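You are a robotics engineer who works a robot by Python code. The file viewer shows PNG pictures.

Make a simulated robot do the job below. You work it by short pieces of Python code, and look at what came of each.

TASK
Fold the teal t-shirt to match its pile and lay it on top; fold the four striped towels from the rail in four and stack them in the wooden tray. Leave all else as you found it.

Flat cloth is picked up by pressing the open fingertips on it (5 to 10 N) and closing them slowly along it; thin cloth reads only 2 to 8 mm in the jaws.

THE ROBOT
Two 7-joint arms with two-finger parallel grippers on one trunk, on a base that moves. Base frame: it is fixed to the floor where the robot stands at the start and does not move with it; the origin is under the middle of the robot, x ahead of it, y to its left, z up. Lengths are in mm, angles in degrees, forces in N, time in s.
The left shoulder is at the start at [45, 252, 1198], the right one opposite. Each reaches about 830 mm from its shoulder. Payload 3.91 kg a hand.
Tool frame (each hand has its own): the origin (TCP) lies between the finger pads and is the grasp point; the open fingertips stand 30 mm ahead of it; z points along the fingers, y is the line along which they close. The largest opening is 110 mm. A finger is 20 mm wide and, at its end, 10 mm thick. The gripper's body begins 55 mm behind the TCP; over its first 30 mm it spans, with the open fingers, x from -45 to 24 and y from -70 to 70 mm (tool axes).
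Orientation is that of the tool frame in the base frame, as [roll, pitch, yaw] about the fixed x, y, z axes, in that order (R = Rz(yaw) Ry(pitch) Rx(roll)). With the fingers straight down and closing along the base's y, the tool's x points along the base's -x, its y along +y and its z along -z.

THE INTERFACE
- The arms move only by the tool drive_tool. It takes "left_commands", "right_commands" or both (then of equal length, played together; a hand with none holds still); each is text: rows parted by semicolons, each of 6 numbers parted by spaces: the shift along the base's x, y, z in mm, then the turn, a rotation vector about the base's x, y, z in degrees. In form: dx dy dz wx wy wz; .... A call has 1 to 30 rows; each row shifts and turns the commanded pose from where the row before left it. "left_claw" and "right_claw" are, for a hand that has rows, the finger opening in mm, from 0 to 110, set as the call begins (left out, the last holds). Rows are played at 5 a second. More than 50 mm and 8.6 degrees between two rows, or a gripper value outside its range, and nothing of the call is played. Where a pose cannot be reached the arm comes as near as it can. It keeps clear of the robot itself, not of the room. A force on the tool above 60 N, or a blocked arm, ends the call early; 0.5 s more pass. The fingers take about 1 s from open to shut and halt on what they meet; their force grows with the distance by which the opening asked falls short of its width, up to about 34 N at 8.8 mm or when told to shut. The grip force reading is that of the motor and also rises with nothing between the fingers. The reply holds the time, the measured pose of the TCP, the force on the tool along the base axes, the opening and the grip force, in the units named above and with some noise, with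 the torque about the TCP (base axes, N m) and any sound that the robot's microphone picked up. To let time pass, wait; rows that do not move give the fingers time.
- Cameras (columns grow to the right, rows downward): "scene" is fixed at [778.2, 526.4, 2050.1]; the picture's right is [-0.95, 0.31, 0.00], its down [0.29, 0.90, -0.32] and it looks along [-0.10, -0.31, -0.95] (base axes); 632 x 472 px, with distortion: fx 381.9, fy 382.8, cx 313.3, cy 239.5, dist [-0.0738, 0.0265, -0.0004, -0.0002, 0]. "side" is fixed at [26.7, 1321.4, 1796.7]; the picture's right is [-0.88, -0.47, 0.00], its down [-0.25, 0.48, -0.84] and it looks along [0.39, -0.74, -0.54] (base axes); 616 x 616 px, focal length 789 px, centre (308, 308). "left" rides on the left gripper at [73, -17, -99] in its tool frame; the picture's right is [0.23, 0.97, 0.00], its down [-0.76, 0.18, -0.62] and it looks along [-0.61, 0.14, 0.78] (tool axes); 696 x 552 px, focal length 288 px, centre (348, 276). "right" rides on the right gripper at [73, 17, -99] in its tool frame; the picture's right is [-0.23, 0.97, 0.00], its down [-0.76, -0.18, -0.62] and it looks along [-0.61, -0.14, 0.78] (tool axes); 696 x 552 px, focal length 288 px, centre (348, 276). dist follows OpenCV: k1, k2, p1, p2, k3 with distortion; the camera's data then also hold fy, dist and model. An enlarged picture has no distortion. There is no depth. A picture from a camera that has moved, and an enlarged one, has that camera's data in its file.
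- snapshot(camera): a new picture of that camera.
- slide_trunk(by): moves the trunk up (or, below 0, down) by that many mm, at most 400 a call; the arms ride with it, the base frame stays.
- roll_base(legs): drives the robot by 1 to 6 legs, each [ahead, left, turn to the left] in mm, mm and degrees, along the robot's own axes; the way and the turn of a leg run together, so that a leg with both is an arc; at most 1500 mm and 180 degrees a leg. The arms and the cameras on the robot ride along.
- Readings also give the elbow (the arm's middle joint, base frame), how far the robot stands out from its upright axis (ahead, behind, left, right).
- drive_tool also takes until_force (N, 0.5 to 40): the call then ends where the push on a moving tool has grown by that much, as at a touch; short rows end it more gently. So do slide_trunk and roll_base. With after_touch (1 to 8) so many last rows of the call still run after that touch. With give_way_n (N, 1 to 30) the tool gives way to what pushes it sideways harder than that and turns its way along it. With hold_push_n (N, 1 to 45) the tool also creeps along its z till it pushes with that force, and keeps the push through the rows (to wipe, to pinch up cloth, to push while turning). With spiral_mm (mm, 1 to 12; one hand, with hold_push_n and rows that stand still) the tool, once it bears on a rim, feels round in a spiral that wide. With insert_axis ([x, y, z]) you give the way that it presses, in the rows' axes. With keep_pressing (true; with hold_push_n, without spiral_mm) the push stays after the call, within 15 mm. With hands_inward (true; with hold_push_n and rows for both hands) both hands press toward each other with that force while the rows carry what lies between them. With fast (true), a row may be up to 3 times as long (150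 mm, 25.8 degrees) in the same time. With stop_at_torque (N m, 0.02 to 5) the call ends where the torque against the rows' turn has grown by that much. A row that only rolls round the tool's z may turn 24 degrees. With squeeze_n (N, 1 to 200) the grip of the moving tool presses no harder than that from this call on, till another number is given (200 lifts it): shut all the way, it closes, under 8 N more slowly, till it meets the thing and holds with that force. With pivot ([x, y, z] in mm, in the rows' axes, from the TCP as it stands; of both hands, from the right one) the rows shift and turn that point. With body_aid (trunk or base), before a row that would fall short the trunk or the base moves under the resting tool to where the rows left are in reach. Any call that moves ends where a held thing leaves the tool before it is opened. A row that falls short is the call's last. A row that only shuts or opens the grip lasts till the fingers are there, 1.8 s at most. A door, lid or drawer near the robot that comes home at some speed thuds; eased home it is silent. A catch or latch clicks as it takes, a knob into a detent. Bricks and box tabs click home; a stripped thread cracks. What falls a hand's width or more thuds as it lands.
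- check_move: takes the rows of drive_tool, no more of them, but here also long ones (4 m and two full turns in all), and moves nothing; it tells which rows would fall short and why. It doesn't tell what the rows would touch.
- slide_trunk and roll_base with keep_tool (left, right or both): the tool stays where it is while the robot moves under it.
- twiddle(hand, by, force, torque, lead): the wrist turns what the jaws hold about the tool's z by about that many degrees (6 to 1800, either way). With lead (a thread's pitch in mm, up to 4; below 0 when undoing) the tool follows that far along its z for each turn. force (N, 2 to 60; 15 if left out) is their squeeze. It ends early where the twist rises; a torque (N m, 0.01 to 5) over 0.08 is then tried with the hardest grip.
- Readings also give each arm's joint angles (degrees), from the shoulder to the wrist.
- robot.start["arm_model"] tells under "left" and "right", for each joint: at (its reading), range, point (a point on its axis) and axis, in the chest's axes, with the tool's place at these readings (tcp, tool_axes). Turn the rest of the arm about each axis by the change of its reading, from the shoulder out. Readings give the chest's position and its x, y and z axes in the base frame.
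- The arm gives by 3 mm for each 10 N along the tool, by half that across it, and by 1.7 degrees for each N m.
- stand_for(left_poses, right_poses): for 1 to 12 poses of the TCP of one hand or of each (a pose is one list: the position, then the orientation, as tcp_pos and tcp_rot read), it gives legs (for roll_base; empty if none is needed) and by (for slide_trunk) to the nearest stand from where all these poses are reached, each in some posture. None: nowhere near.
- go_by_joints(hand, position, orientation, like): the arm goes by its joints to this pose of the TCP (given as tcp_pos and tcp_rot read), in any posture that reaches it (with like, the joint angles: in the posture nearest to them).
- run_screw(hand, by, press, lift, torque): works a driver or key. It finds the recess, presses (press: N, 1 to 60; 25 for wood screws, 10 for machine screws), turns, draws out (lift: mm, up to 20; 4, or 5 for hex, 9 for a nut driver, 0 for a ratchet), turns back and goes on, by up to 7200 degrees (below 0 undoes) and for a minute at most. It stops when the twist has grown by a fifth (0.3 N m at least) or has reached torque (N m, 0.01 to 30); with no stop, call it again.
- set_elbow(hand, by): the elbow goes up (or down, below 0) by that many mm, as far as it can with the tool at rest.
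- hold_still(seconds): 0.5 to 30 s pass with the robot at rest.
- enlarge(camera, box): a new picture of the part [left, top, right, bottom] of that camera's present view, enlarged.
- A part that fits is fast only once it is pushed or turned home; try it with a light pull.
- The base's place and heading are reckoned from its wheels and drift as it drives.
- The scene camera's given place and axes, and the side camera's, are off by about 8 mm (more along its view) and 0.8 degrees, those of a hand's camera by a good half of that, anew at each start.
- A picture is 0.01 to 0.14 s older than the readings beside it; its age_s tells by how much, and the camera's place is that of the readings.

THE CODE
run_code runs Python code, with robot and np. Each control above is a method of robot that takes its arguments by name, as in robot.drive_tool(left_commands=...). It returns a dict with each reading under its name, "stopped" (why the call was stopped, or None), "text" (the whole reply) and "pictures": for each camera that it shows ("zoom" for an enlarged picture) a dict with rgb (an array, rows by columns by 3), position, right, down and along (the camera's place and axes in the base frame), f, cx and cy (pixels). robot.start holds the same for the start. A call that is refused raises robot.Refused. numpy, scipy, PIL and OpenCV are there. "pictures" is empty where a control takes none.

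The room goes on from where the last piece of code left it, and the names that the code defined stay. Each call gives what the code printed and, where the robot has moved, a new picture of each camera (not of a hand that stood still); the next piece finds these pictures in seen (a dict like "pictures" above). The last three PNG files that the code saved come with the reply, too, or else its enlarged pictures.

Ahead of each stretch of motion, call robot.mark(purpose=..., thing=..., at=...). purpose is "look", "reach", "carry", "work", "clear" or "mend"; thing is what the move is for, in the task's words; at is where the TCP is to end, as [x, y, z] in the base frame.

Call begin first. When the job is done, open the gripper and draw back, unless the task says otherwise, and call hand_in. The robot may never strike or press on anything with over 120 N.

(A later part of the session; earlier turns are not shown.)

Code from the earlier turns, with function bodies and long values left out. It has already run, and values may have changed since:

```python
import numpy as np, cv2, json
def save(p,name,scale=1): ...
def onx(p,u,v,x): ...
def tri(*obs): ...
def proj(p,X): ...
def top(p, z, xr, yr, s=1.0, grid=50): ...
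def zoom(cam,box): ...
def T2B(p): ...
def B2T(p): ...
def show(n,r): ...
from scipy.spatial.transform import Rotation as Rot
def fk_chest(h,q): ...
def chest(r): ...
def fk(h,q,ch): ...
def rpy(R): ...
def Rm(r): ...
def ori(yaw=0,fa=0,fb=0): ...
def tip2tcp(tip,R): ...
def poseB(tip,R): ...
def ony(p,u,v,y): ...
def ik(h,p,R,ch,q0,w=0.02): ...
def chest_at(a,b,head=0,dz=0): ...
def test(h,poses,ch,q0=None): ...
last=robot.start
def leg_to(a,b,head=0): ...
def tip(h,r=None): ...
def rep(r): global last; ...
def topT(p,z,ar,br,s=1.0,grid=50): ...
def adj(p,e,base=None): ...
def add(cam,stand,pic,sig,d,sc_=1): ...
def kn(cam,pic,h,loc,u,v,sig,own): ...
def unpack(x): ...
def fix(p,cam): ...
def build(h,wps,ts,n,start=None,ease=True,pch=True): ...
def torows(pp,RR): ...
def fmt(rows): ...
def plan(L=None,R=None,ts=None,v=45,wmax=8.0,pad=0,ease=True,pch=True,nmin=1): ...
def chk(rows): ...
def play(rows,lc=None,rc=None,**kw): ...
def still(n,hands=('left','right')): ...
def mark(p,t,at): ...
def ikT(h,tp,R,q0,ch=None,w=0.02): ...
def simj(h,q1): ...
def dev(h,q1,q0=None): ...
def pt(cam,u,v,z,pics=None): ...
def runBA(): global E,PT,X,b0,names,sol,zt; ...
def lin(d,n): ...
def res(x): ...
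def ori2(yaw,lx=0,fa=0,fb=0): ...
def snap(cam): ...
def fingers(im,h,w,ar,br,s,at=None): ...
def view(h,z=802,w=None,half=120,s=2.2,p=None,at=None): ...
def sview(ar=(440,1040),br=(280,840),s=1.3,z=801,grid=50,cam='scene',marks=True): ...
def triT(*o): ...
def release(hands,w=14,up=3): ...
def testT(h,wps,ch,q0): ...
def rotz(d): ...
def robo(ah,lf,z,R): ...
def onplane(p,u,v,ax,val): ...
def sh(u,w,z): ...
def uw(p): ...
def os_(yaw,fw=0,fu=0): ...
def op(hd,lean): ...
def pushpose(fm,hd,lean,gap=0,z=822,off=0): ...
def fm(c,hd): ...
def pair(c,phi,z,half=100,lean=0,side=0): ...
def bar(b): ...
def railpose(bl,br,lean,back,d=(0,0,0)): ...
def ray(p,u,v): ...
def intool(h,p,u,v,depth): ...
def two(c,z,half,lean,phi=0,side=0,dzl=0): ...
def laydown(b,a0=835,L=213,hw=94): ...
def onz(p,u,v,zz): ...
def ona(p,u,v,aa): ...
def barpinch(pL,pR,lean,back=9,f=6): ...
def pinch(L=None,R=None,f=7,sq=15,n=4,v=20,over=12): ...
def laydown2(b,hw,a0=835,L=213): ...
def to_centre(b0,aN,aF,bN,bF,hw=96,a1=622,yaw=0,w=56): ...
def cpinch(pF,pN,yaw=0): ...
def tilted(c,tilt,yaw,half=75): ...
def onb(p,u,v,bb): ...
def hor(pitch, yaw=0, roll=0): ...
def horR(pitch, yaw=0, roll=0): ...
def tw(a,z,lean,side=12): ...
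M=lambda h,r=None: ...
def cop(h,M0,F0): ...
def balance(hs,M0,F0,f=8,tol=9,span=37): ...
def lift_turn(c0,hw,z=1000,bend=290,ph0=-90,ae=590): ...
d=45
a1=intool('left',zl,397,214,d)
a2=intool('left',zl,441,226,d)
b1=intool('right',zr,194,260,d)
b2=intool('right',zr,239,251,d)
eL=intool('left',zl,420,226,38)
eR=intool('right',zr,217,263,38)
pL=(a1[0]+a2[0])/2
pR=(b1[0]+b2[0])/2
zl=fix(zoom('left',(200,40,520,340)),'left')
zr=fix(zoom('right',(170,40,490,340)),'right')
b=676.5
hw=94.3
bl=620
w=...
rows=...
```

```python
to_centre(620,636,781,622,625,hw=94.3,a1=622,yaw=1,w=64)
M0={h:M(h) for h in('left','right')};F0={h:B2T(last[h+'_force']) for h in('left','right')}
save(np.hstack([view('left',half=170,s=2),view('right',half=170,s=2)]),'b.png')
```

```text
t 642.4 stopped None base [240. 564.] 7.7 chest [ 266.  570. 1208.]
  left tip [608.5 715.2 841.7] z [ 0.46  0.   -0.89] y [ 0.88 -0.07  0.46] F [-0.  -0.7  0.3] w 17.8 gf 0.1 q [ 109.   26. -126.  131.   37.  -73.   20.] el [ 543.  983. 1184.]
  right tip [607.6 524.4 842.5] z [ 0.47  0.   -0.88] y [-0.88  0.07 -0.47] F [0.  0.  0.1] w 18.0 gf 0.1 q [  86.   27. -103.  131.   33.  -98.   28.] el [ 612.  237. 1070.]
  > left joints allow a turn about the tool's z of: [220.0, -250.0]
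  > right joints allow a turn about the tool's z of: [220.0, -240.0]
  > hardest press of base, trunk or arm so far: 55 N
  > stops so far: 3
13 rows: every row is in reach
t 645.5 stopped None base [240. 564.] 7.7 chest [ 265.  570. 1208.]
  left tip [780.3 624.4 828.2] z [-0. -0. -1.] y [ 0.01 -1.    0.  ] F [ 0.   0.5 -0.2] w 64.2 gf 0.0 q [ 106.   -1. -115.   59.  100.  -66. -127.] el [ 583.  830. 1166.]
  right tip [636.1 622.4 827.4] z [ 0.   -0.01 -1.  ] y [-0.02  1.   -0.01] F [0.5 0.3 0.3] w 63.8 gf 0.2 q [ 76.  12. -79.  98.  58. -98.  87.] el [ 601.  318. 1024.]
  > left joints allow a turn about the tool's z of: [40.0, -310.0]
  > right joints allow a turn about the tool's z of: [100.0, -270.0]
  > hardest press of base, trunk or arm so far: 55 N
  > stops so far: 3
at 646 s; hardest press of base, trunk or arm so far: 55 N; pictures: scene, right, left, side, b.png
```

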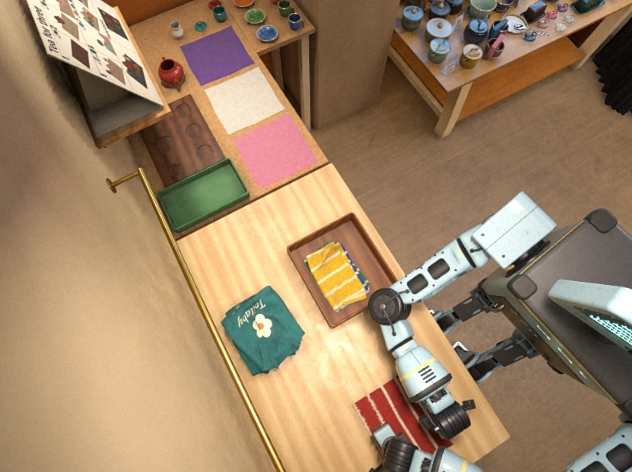

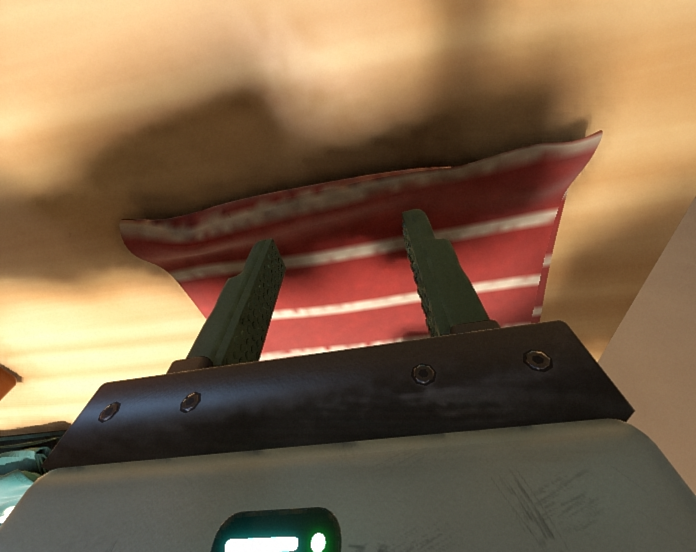

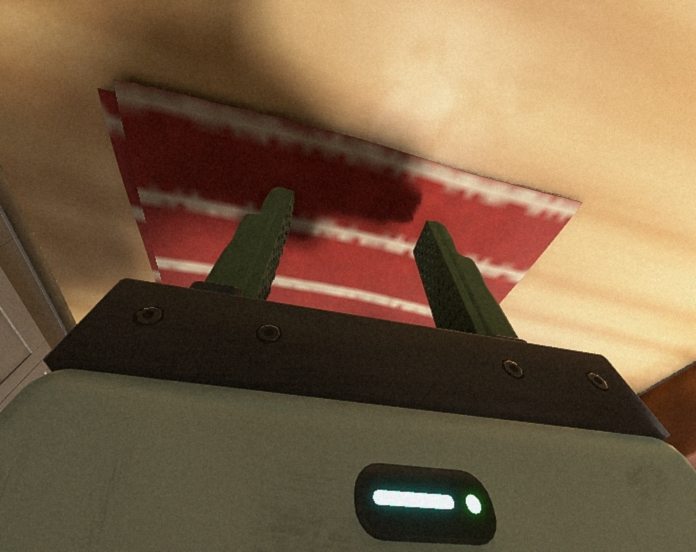

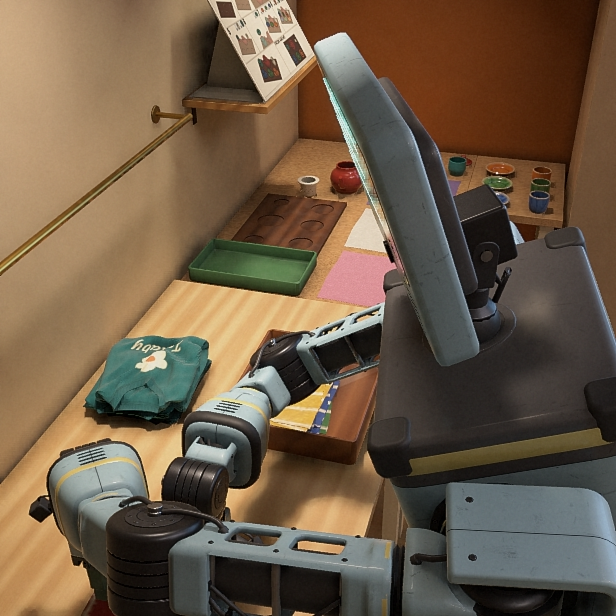

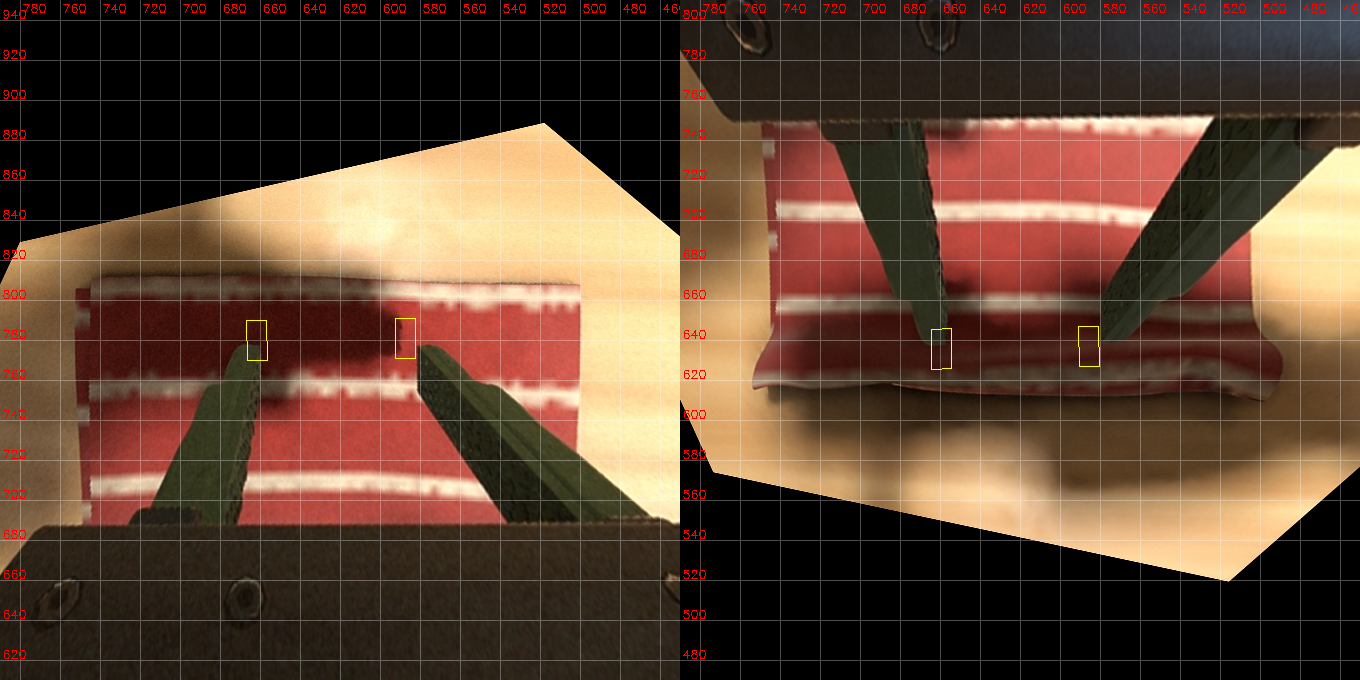

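```python
Rx=lambda d:Rot.from_euler('x',d,degrees=True).as_matrix()
RL=Rx(-0.4)@ori(-179.5,0);RR=ori(0.5,0);pF=(784,627.5);pN=(639,625)
mark('reach','striped towel',(711,626,801))
Lw=[((*pF,812),RL),((*pF,804),RL)];Rw=[((*pN,811),RR),((*pN,802.5),RR)]
if chk(plan(L=Lw+[((*pF,792),RL)],R=Rw+[((*pN,792),RR)],v=14)):
    play(plan(L=Lw,R=Rw,v=14))
    play(still(4),hold_push_n=8.5)
    balance(('left','right'),M0,F0,f=8.5,tol=14)
    play(still(3),0,0,hold_push_n=8.5,squeeze_n=15)
save(np.hstack([zoom('left',(270,110,470,290))['rgb'],zoom('right',(230,120,430,300))['rgb']]),'b.png')
```

```text
4 rows: every row is in reach
t 646.5 stopped None base [240. 564.] 7.7 chest [ 265.  570. 1208.]
  left tip [784.6 628.  803.9] z [ 0.01 -0.01 -1.  ] y [ 0.01 -1.    0.01] F [ 0.1  0.3 -0.2] w 64.2 gf 0.0 q [ 103.   -2. -117.   56.  100.  -64. -129.] el [ 581.  824. 1151.]
  right tip [639.4 625.4 802.3] z [-0.01 -0.   -1.  ] y [-0.01  1.   -0.  ] F [0.2 0.4 0.2] w 63.8 gf 0.0 q [ 74.  12. -80.  95.  56. -94.  86.] el [ 594.  321. 1015.]
  > left joints allow a turn about the tool's z of: [40.0, -310.0]
  > right joints allow a turn about the tool's z of: [110.0, -270.0]
  > hardest press of base, trunk or arm so far: 55 N
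  > stops so far: 3
t 647.7 stopped None base [240. 564.] 7.7 chest [ 264.  569. 1208.]
  left tip [784.4 628.1 800.1] z [ 0.01 -0.   -1.  ] y [ 0.02 -1.    0.  ] F [-1.4  1.6 10.1] w 64.2 gf 0.3 q [ 102.   -3. -117.   55.  100.  -64. -129.] el [ 581.  821. 1148.]
  right tip [639.1 625.3 798.6] z [-0. -0. -1.] y [-0.01  1.   -0.  ] F [ 0.1 -1.5 10.5] w 63.8 gf 0.2 q [ 74.  12. -80.  94.  56. -94.  85.] el [ 593.  321. 1014.]
  > left joints allow a turn about the tool's z of: [40.0, -310.0]
  > right joints allow a turn about the tool's z of: [120.0, -270.0]
  > hardest press of base, trunk or arm so far: 55 N
  > stops so far: 3
cop {'left': (13.9, 10.3), 'right': (1.6, 10.2)} {'left': np.float64(0.0017), 'right': np.float64(-0.0017)}
t 652.1 stopped None base [240. 564.] 7.7 chest [ 264.  569. 1208.]
  left tip [784.6 627.5 800.3] z [ 0.   -0.01 -1.  ] y [ 0.02 -1.    0.01] F [-1.6  1.1 10.2] w 5.1 gf 15.7 q [ 102.   -3. -116.   55.   99.  -64. -130.] el [ 580.  822. 1146.]
  right tip [639.5 625.  798.8] z [ 0.  0. -1.] y [-0.01  1.    0.  ] F [ 0.2 -1.4  8.5] w 3.3 gf 14.3 q [ 74.  12. -80.  94.  55. -94.  85.] el [ 593.  319. 1013.]
  > left joints allow a turn about the tool's z of: [40.0, -310.0]
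  > right joints allow a turn about the tool's z of: [120.0, -270.0]
  > hardest press of base, trunk or arm so far: 55 N
  > stops so far: 3
at 652 s; hardest press of base, trunk or arm so far: 55 N; pictures: scene, right, left, side, b.png
```

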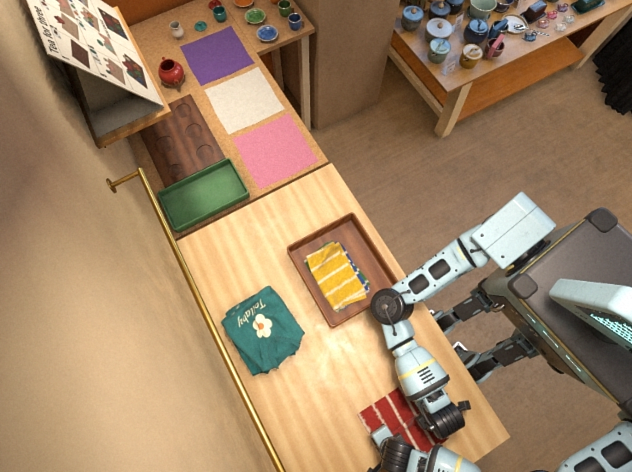

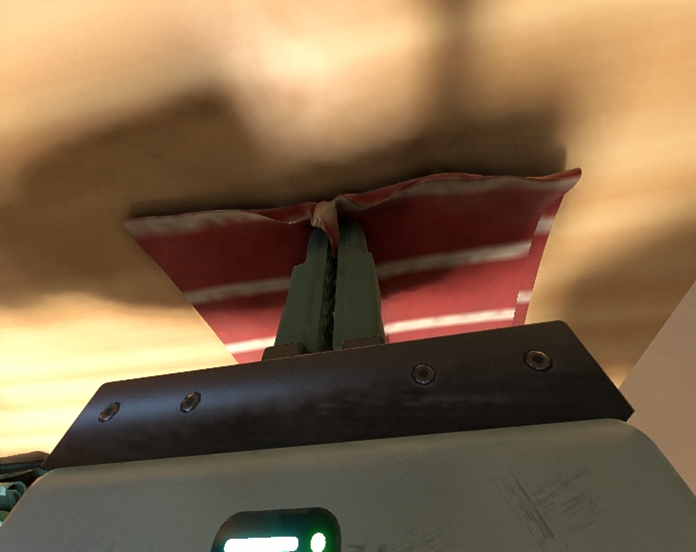

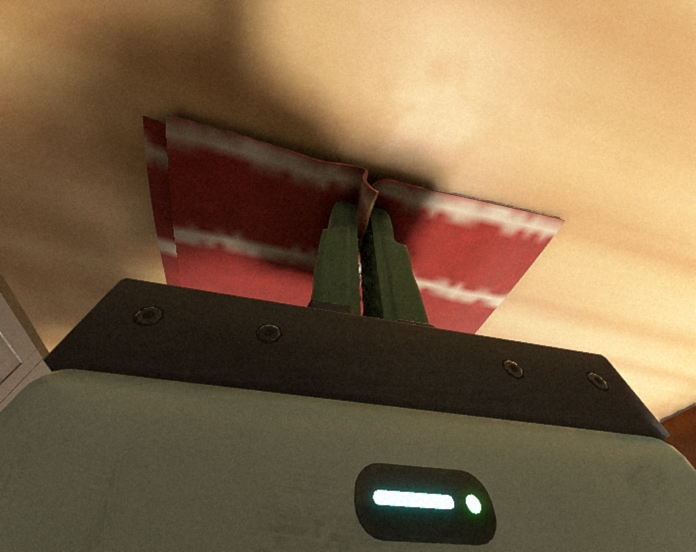

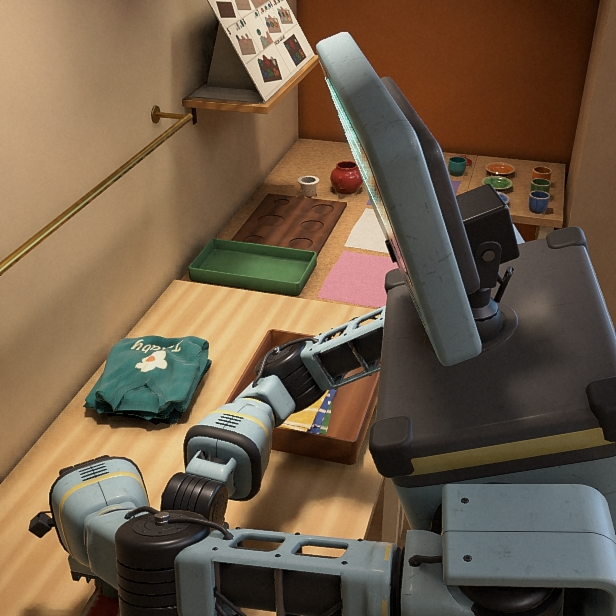

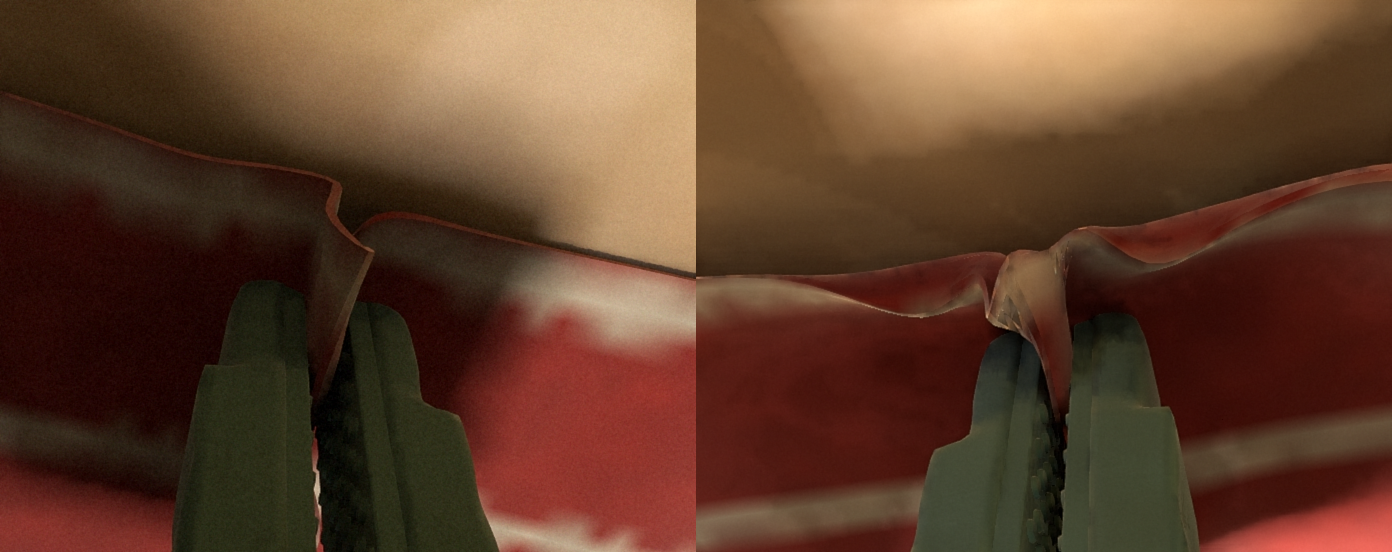

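```python
mark('work','striped towel',(711,626,862))
rows=plan(L=[((*pF,862),ori(-179.5,0))],R=[((*pN,862),RR)],v=18)
play({h:np.vstack([np.zeros((2,6)),r]) for h,r in rows.items()},0,0,squeeze_n=28)
save(zoom('left',(250,90,490,290)),'a.png');save(zoom('right',(200,90,480,340)),'c.png')
```

```text
t 654.5 stopped None base [240. 564.] 7.7 chest [ 265.  570. 1208.]
  left tip [783.6 627.4 857.4] z [ 0.   -0.01 -1.  ] y [ 0.01 -1.    0.01] F [-0.2  0.5 -0.5] w 4.6 gf 34.3 q [ 108.    0. -114.   62.  101.  -68. -127.] el [ 584.  839. 1184.]
  right tip [638.9 625.5 858.8] z [-0. -0. -1.] y [-0.01  1.    0.  ] F [0.3 0.1 0.2] w 3.1 gf 33.5 q [  77.   12.  -75.  100.   60. -101.   88.] el [ 606.  323. 1033.]
  > left joints allow a turn about the tool's z of: [40.0, -310.0]
  > right joints allow a turn about the tool's z of: [90.0, -270.0]
  > hardest press of base, trunk or arm so far: 55 N
  > stops so far: 3
at 655 s; hardest press of base, trunk or arm so far: 55 N; pictures: scene, right, left, side, a.png, c.png
```

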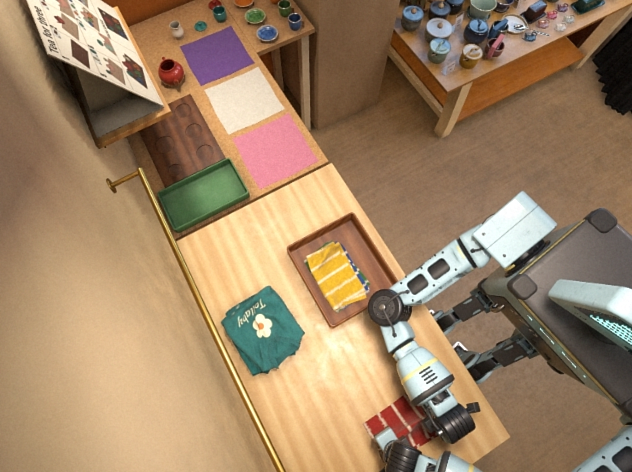

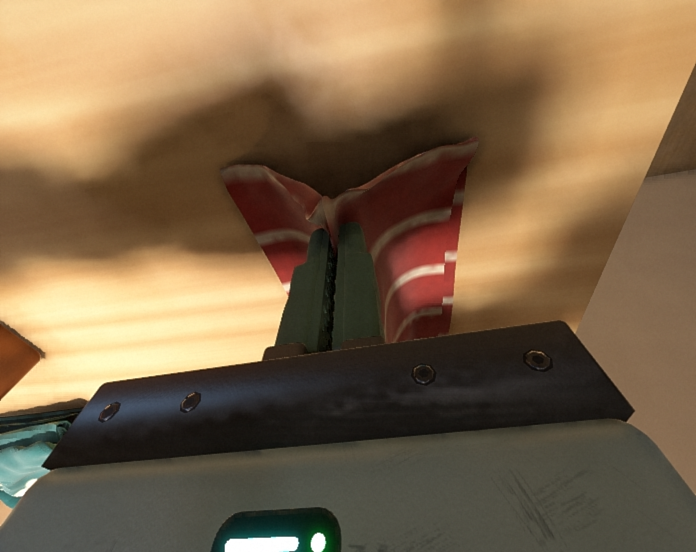

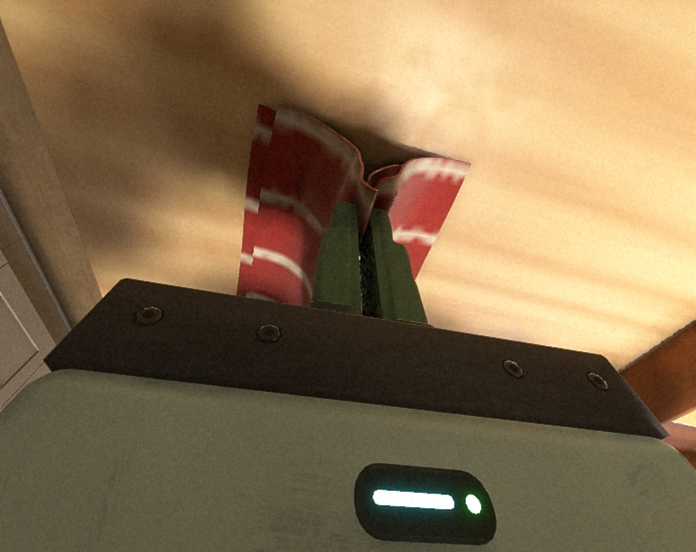

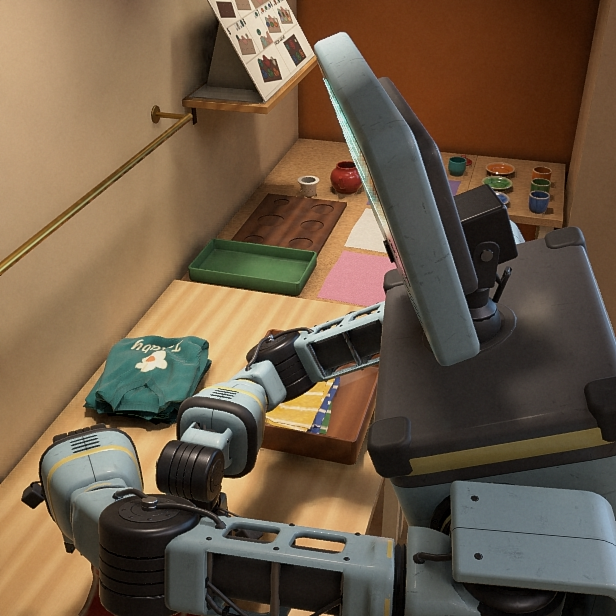

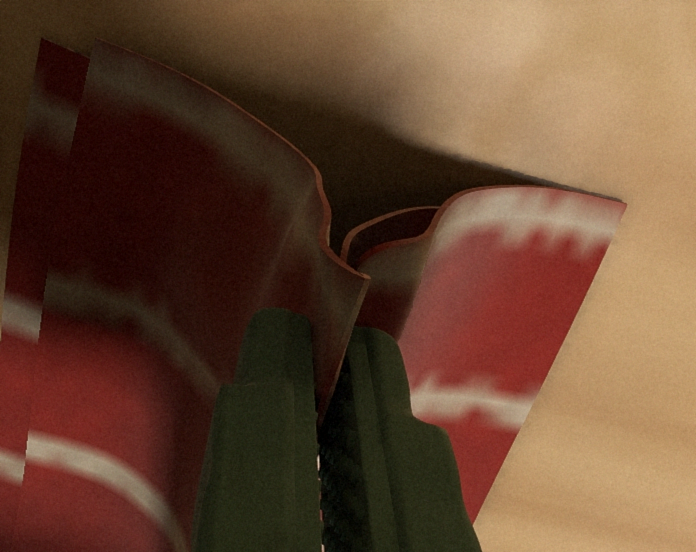

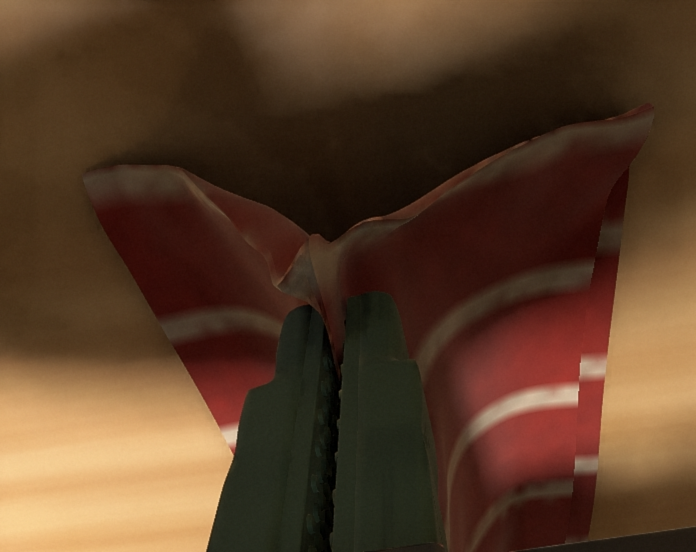

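```python
hw=72.3;c0=(711.5,626.3)
mark('carry','striped towel',(674,131,862))
w=[two(c0,920,hw,0,-89.3),two((692,605),990,hw,0,-68),two((640,582),1005,hw,0,-30),two((588,569),1005,hw,0,7.7)]
rows=plan(L=[x[0] for x in w],R=[x[1] for x in w],v=40)
if chk(rows):
    r=play(rows)
    if not r['stopped'] and min(r['left_grip_width'],r['right_grip_width'])>2.9: rep(robot.roll_base(legs=[leg_to(238,170,0)]))
pl=snap('left');pr=snap('right')
save(np.hstack([topT(pl,826,(520,760),(120,300),3,20),topT(pr,848,(520,760),(-20,160),3,20)]),'a.png')
save(np.hstack([zoom('left',(230,80,490,320))['rgb'],zoom('right',(200,80,460,320))['rgb']]),'b.png')
save(zoom('side',(230,300,400,450)),'c.png')
```

```text
15 rows: every row is in reach
t 658.0 stopped None base [240. 564.] 7.7 chest [ 265.  569. 1208.]
  left tip [ 577.7  640.  1004.9] z [-0.01  0.   -1.  ] y [ 0.99  0.13 -0.01] F [ 0.4  0.  -0.4] w 4.4 gf 33.8 q [ 141.   13. -117.  119.  112.  -61.    2.] el [ 529.  909. 1365.]
  right tip [ 597.5  496.6 1004.4] z [ 0. -0. -1.] y [-0.99 -0.14 -0.  ] F [0.5 0.5 0.3] w 3.1 gf 33.7 q [103.  35. -79. 129.  90. -99.   3.] el [ 624.  193. 1175.]
  > left joints allow a turn about the tool's z of: [180.0, -210.0]
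  > right joints allow a turn about the tool's z of: [170.0, -170.0]
  > hardest press of base, trunk or arm so far: 55 N
  > stops so far: 3
t 662.4 stopped None base [240. 172.] -0.7 chest [ 263.  168. 1208.]
  left tip [ 582.9  193.3 1004.1] z [-0.01  0.   -1.  ] y [ 1.   -0.02 -0.01] F [ 0.   0.2 -0.5] w 4.4 gf 33.6 q [ 141.   14. -117.  119.  112.  -61.    2.] el [ 573.  468. 1364.]
  right tip [ 581.6   48.  1004.1] z [ 0. -0. -1.] y [-1.    0.01 -0.  ] F [ 0.2 -0.   0.2] w 3.1 gf 33.9 q [103.  35. -79. 129.  90. -99.   3.] el [ 565. -256. 1175.]
  > hardest press of base, trunk or arm so far: 55 N
  > stops so far: 3
at 663 s; hardest press of base, trunk or arm so far: 55 N; pictures: scene, right, left, side, a.png, b.png, c.png
```

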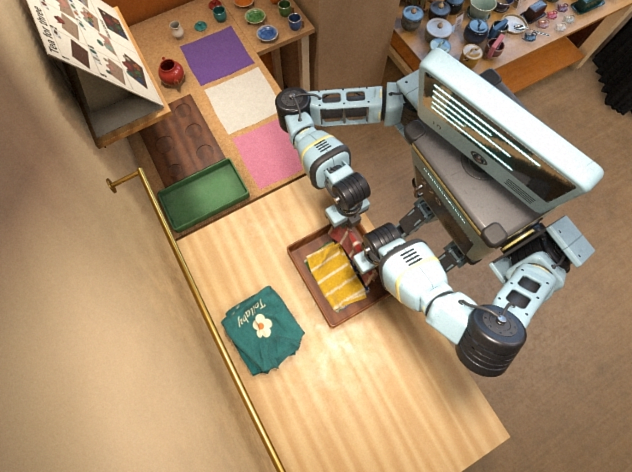

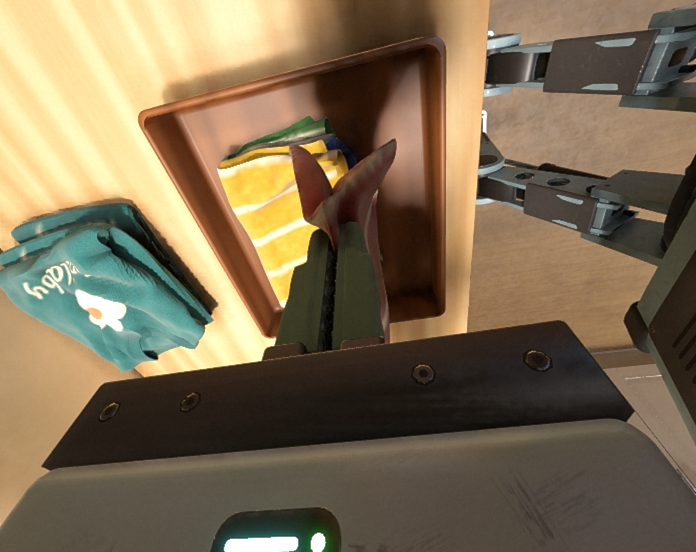

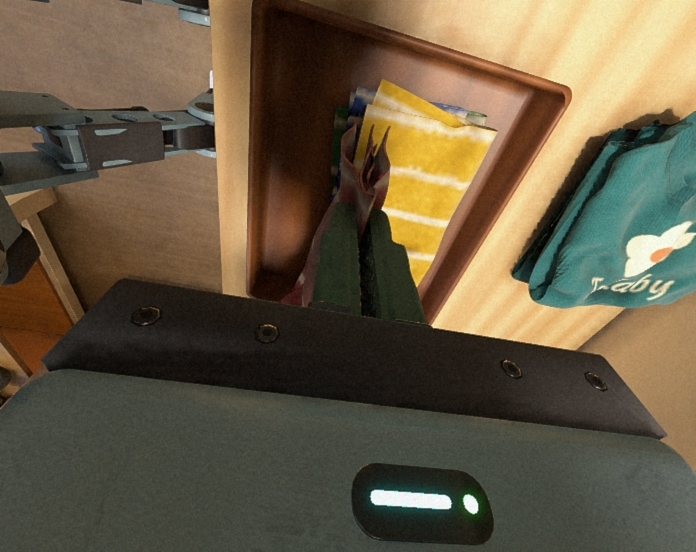

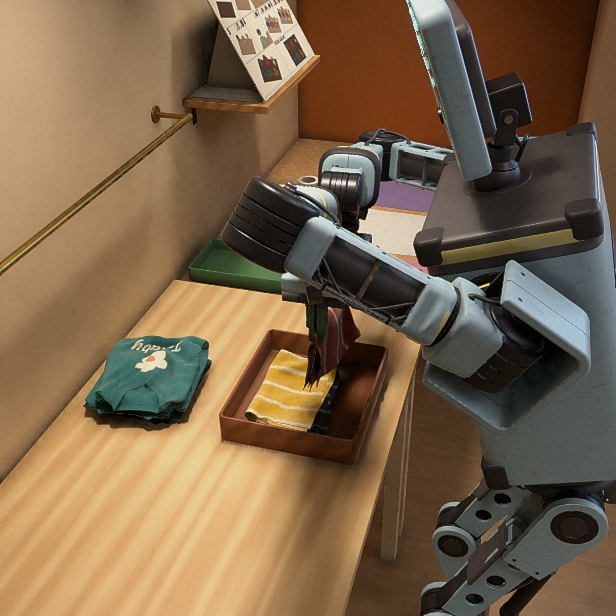

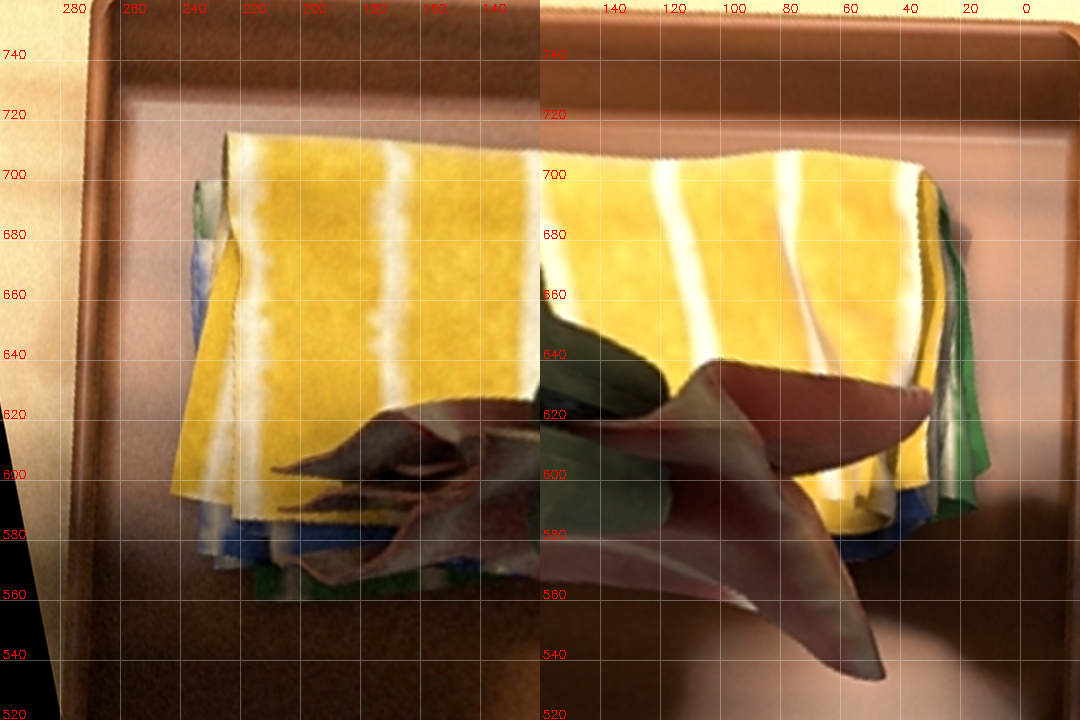

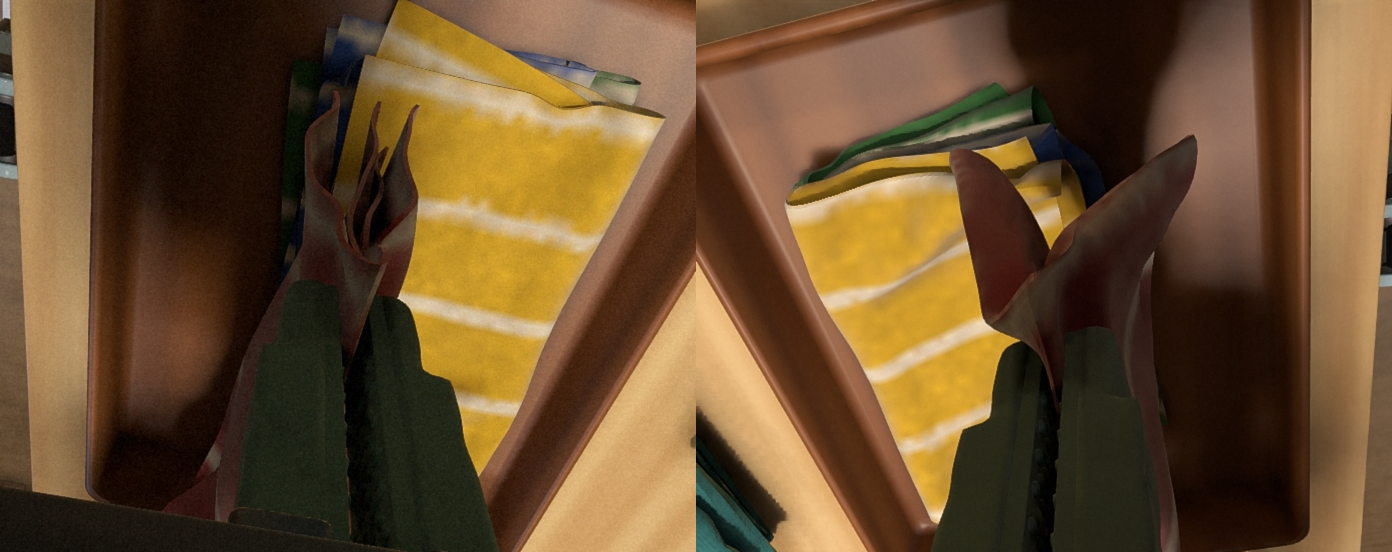

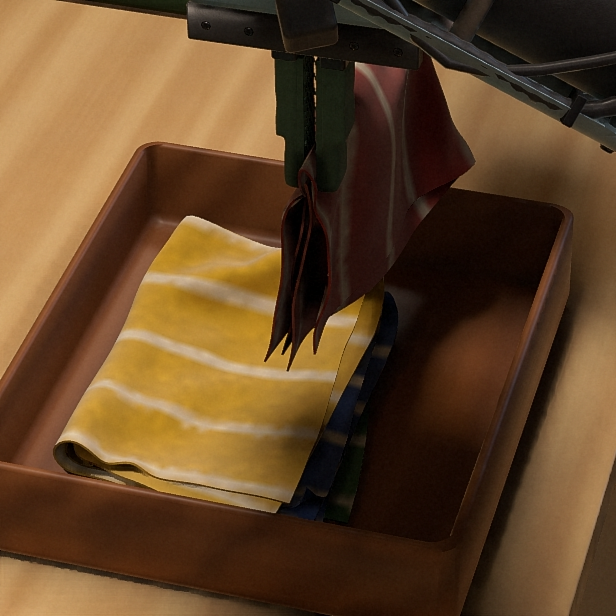

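```python
bm=132;hw=71.7
w=[two((562,bm),966,hw,-4,dzl=-14),two((581,bm),937,hw,-11,dzl=-17),two((624,bm),918,hw,-20,dzl=-17),two((655,bm),895,hw,-27,dzl=-16),two((672,bm),872,hw,-32,dzl=-14)]
rows=plan(L=[x[0] for x in w],R=[x[1] for x in w],v=22)
if chk(rows): play(rows)
save(np.hstack([zoom('left',(200,60,520,340))['rgb'],zoom('right',(200,60,520,340))['rgb']]),'b.png')
save(sview((520,780),(0,280),s=3,z=840,grid=20),'a.png')
```

```text
12 rows: every row is in reach
t 666.1 stopped None base [240. 172.] -0.7 chest [ 263.  168. 1209.]
  left tip [672.8 204.8 859.3] z [-0.53  0.   -0.85] y [ 0.85  0.   -0.53] F [ 0.6  1.2 -0.7] w 4.4 gf 34.5 q [ 108.    6. -118.   66.  128.  -83.  -40.] el [ 618.  424. 1178.]
  right tip [672.4  60.7 872.2] z [-0.53  0.   -0.85] y [-0.85 -0.    0.53] F [ 0.4 -0.1 -0.1] w 3.1 gf 33.8 q [  90.   19.  -84.   74.   99. -103.  -34.] el [ 585. -169. 1099.]
  > left joints allow a turn about the tool's z of: [140.0, -220.0]
  > right joints allow a turn about the tool's z of: [210.0, -130.0]
  > hardest press of base, trunk or arm so far: 55 N
  > stops so far: 3
at 666 s; hardest press of base, trunk or arm so far: 55 N; pictures: scene, right, left, side, b.png, a.png
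```

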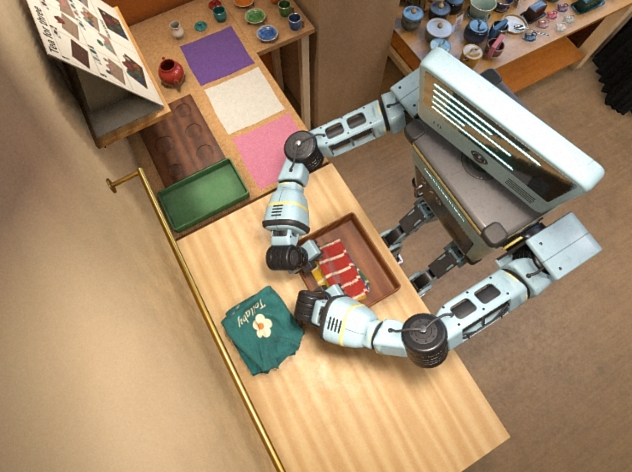

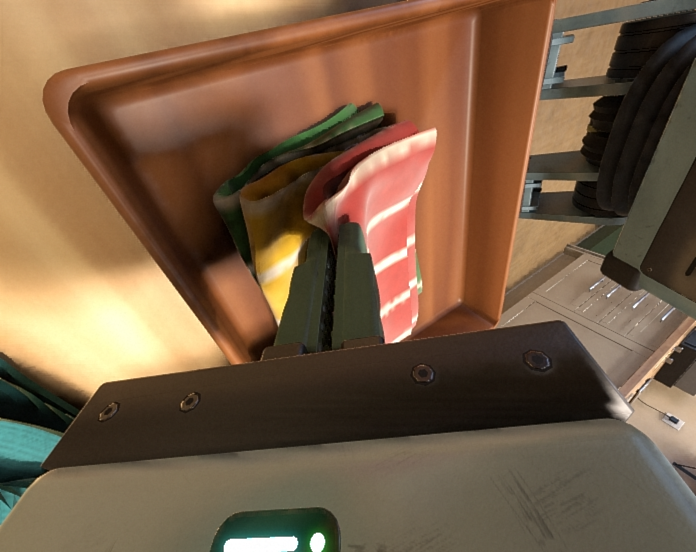

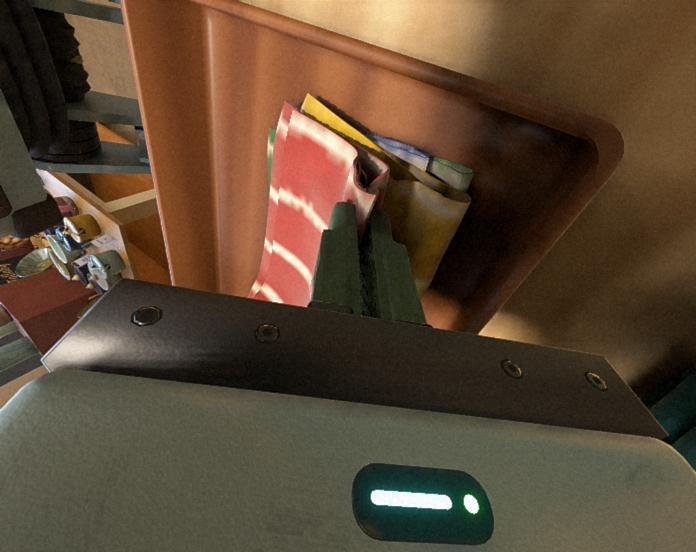

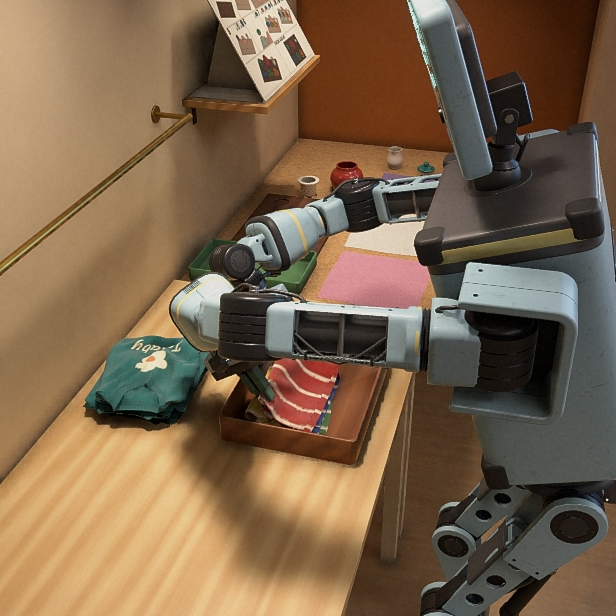

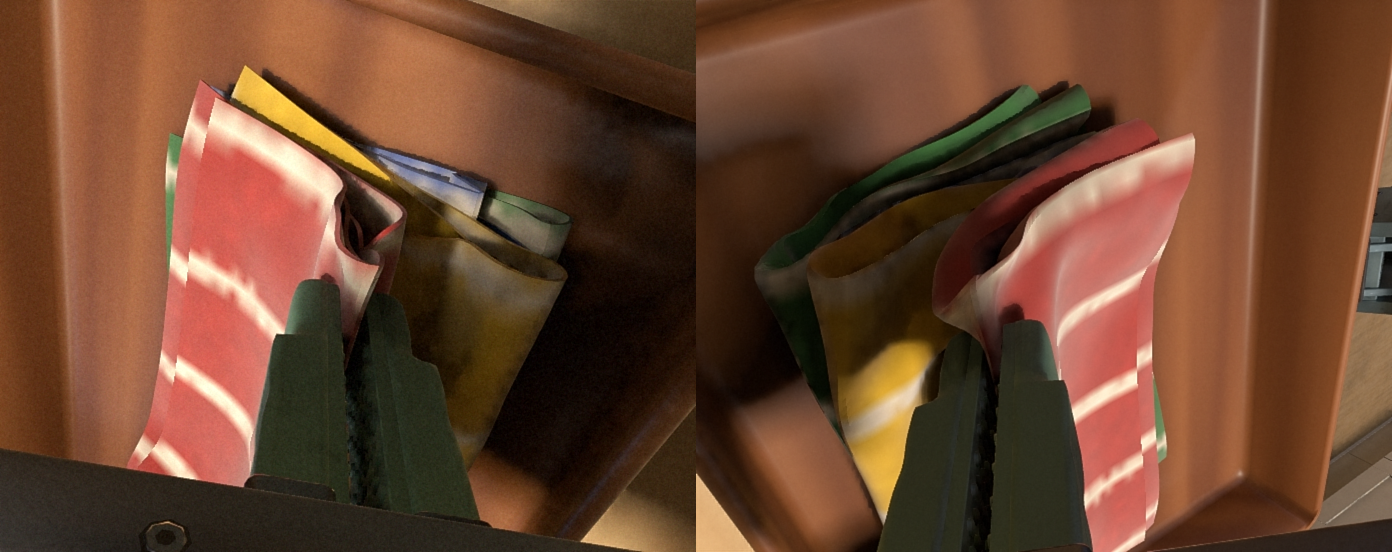

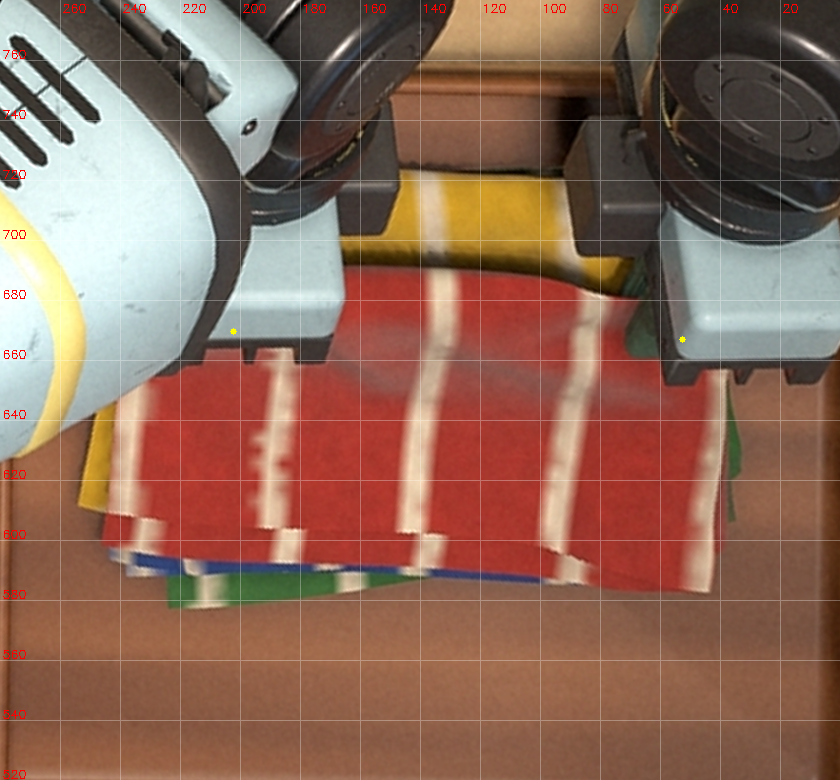

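```python
mark('clear','striped towel',(690,131,1030))
play({h:np.vstack([lin([0,0,2],1),np.zeros((1,6))]) for h in('left','right')},26,26)
w=[two((692,bm),891,hw,-29,dzl=-13),two((708,bm),926,76,-17,dzl=-10)]
Lw=[x[0] for x in w]+[((690,345,1030),ori(-90,8))];Rw=[x[1] for x in w]+[((690,-20,1030),ori(90,8))]
rows=plan(L=Lw,R=Rw,v=34)
if chk(rows): play(rows)
save(np.hstack([snap('left')['rgb'],snap('right')['rgb']]),'b.png')
save(sview((490,790),(-20,300),s=2.6,z=845,grid=20),'a.png')
save(zoom('side',(215,320,395,470)),'c.png')
```

```text
t 666.7 stopped None base [240. 172.] -0.7 chest [ 263.  168. 1209.]
  left tip [672.5 204.7 860.7] z [-0.53  0.   -0.85] y [ 0.85  0.   -0.53] F [ 0.6  1.4 -0.6] w 25.5 gf 0.2 q [ 108.    6. -118.   66.  128.  -83.  -40.] el [ 618.  425. 1179.]
  right tip [672.3  60.6 874. ] z [-0.53  0.   -0.85] y [-0.85 -0.    0.53] F [ 0.2 -0.1  0.1] w 26.0 gf 0.1 q [  90.   19.  -84.   74.   99. -103.  -34.] el [ 585. -169. 1100.]
  > left joints allow a turn about the tool's z of: [140.0, -220.0]
  > right joints allow a turn about the tool's z of: [210.0, -130.0]
  > hardest press of base, trunk or arm so far: 55 N
  > stops so far: 3
10 rows: every row is in reach
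t 669.5 stopped None base [240. 171.] -0.7 chest [ 263.  168. 1208.]
  left tip [ 689.6  344.6 1030.6] z [ 0.14 -0.   -0.99] y [ 0.99 -0.    0.14] F [ 0.1 -0.  -0.2] w 25.5 gf 0.0 q [ 143.   39. -122.  118.  101.  -68.  -19.] el [ 524.  607. 1340.]
  right tip [ 689.5  -20.3 1030.4] z [ 0.14 -0.   -0.99] y [-0.99  0.   -0.14] F [0.3 0.4 0.3] w 26.0 gf 0.1 q [107.  44. -79. 116.  85. -97. -19.] el [ 537. -298. 1196.]
  > left joints allow a turn about the tool's z of: [150.0, -200.0]
  > right joints allow a turn about the tool's z of: [190.0, -150.0]
  > hardest press of base, trunk or arm so far: 55 N
  > stops so far: 3
at 670 s; hardest press of base, trunk or arm so far: 55 N; pictures: scene, right, left, side, b.png, a.png, c.png
```

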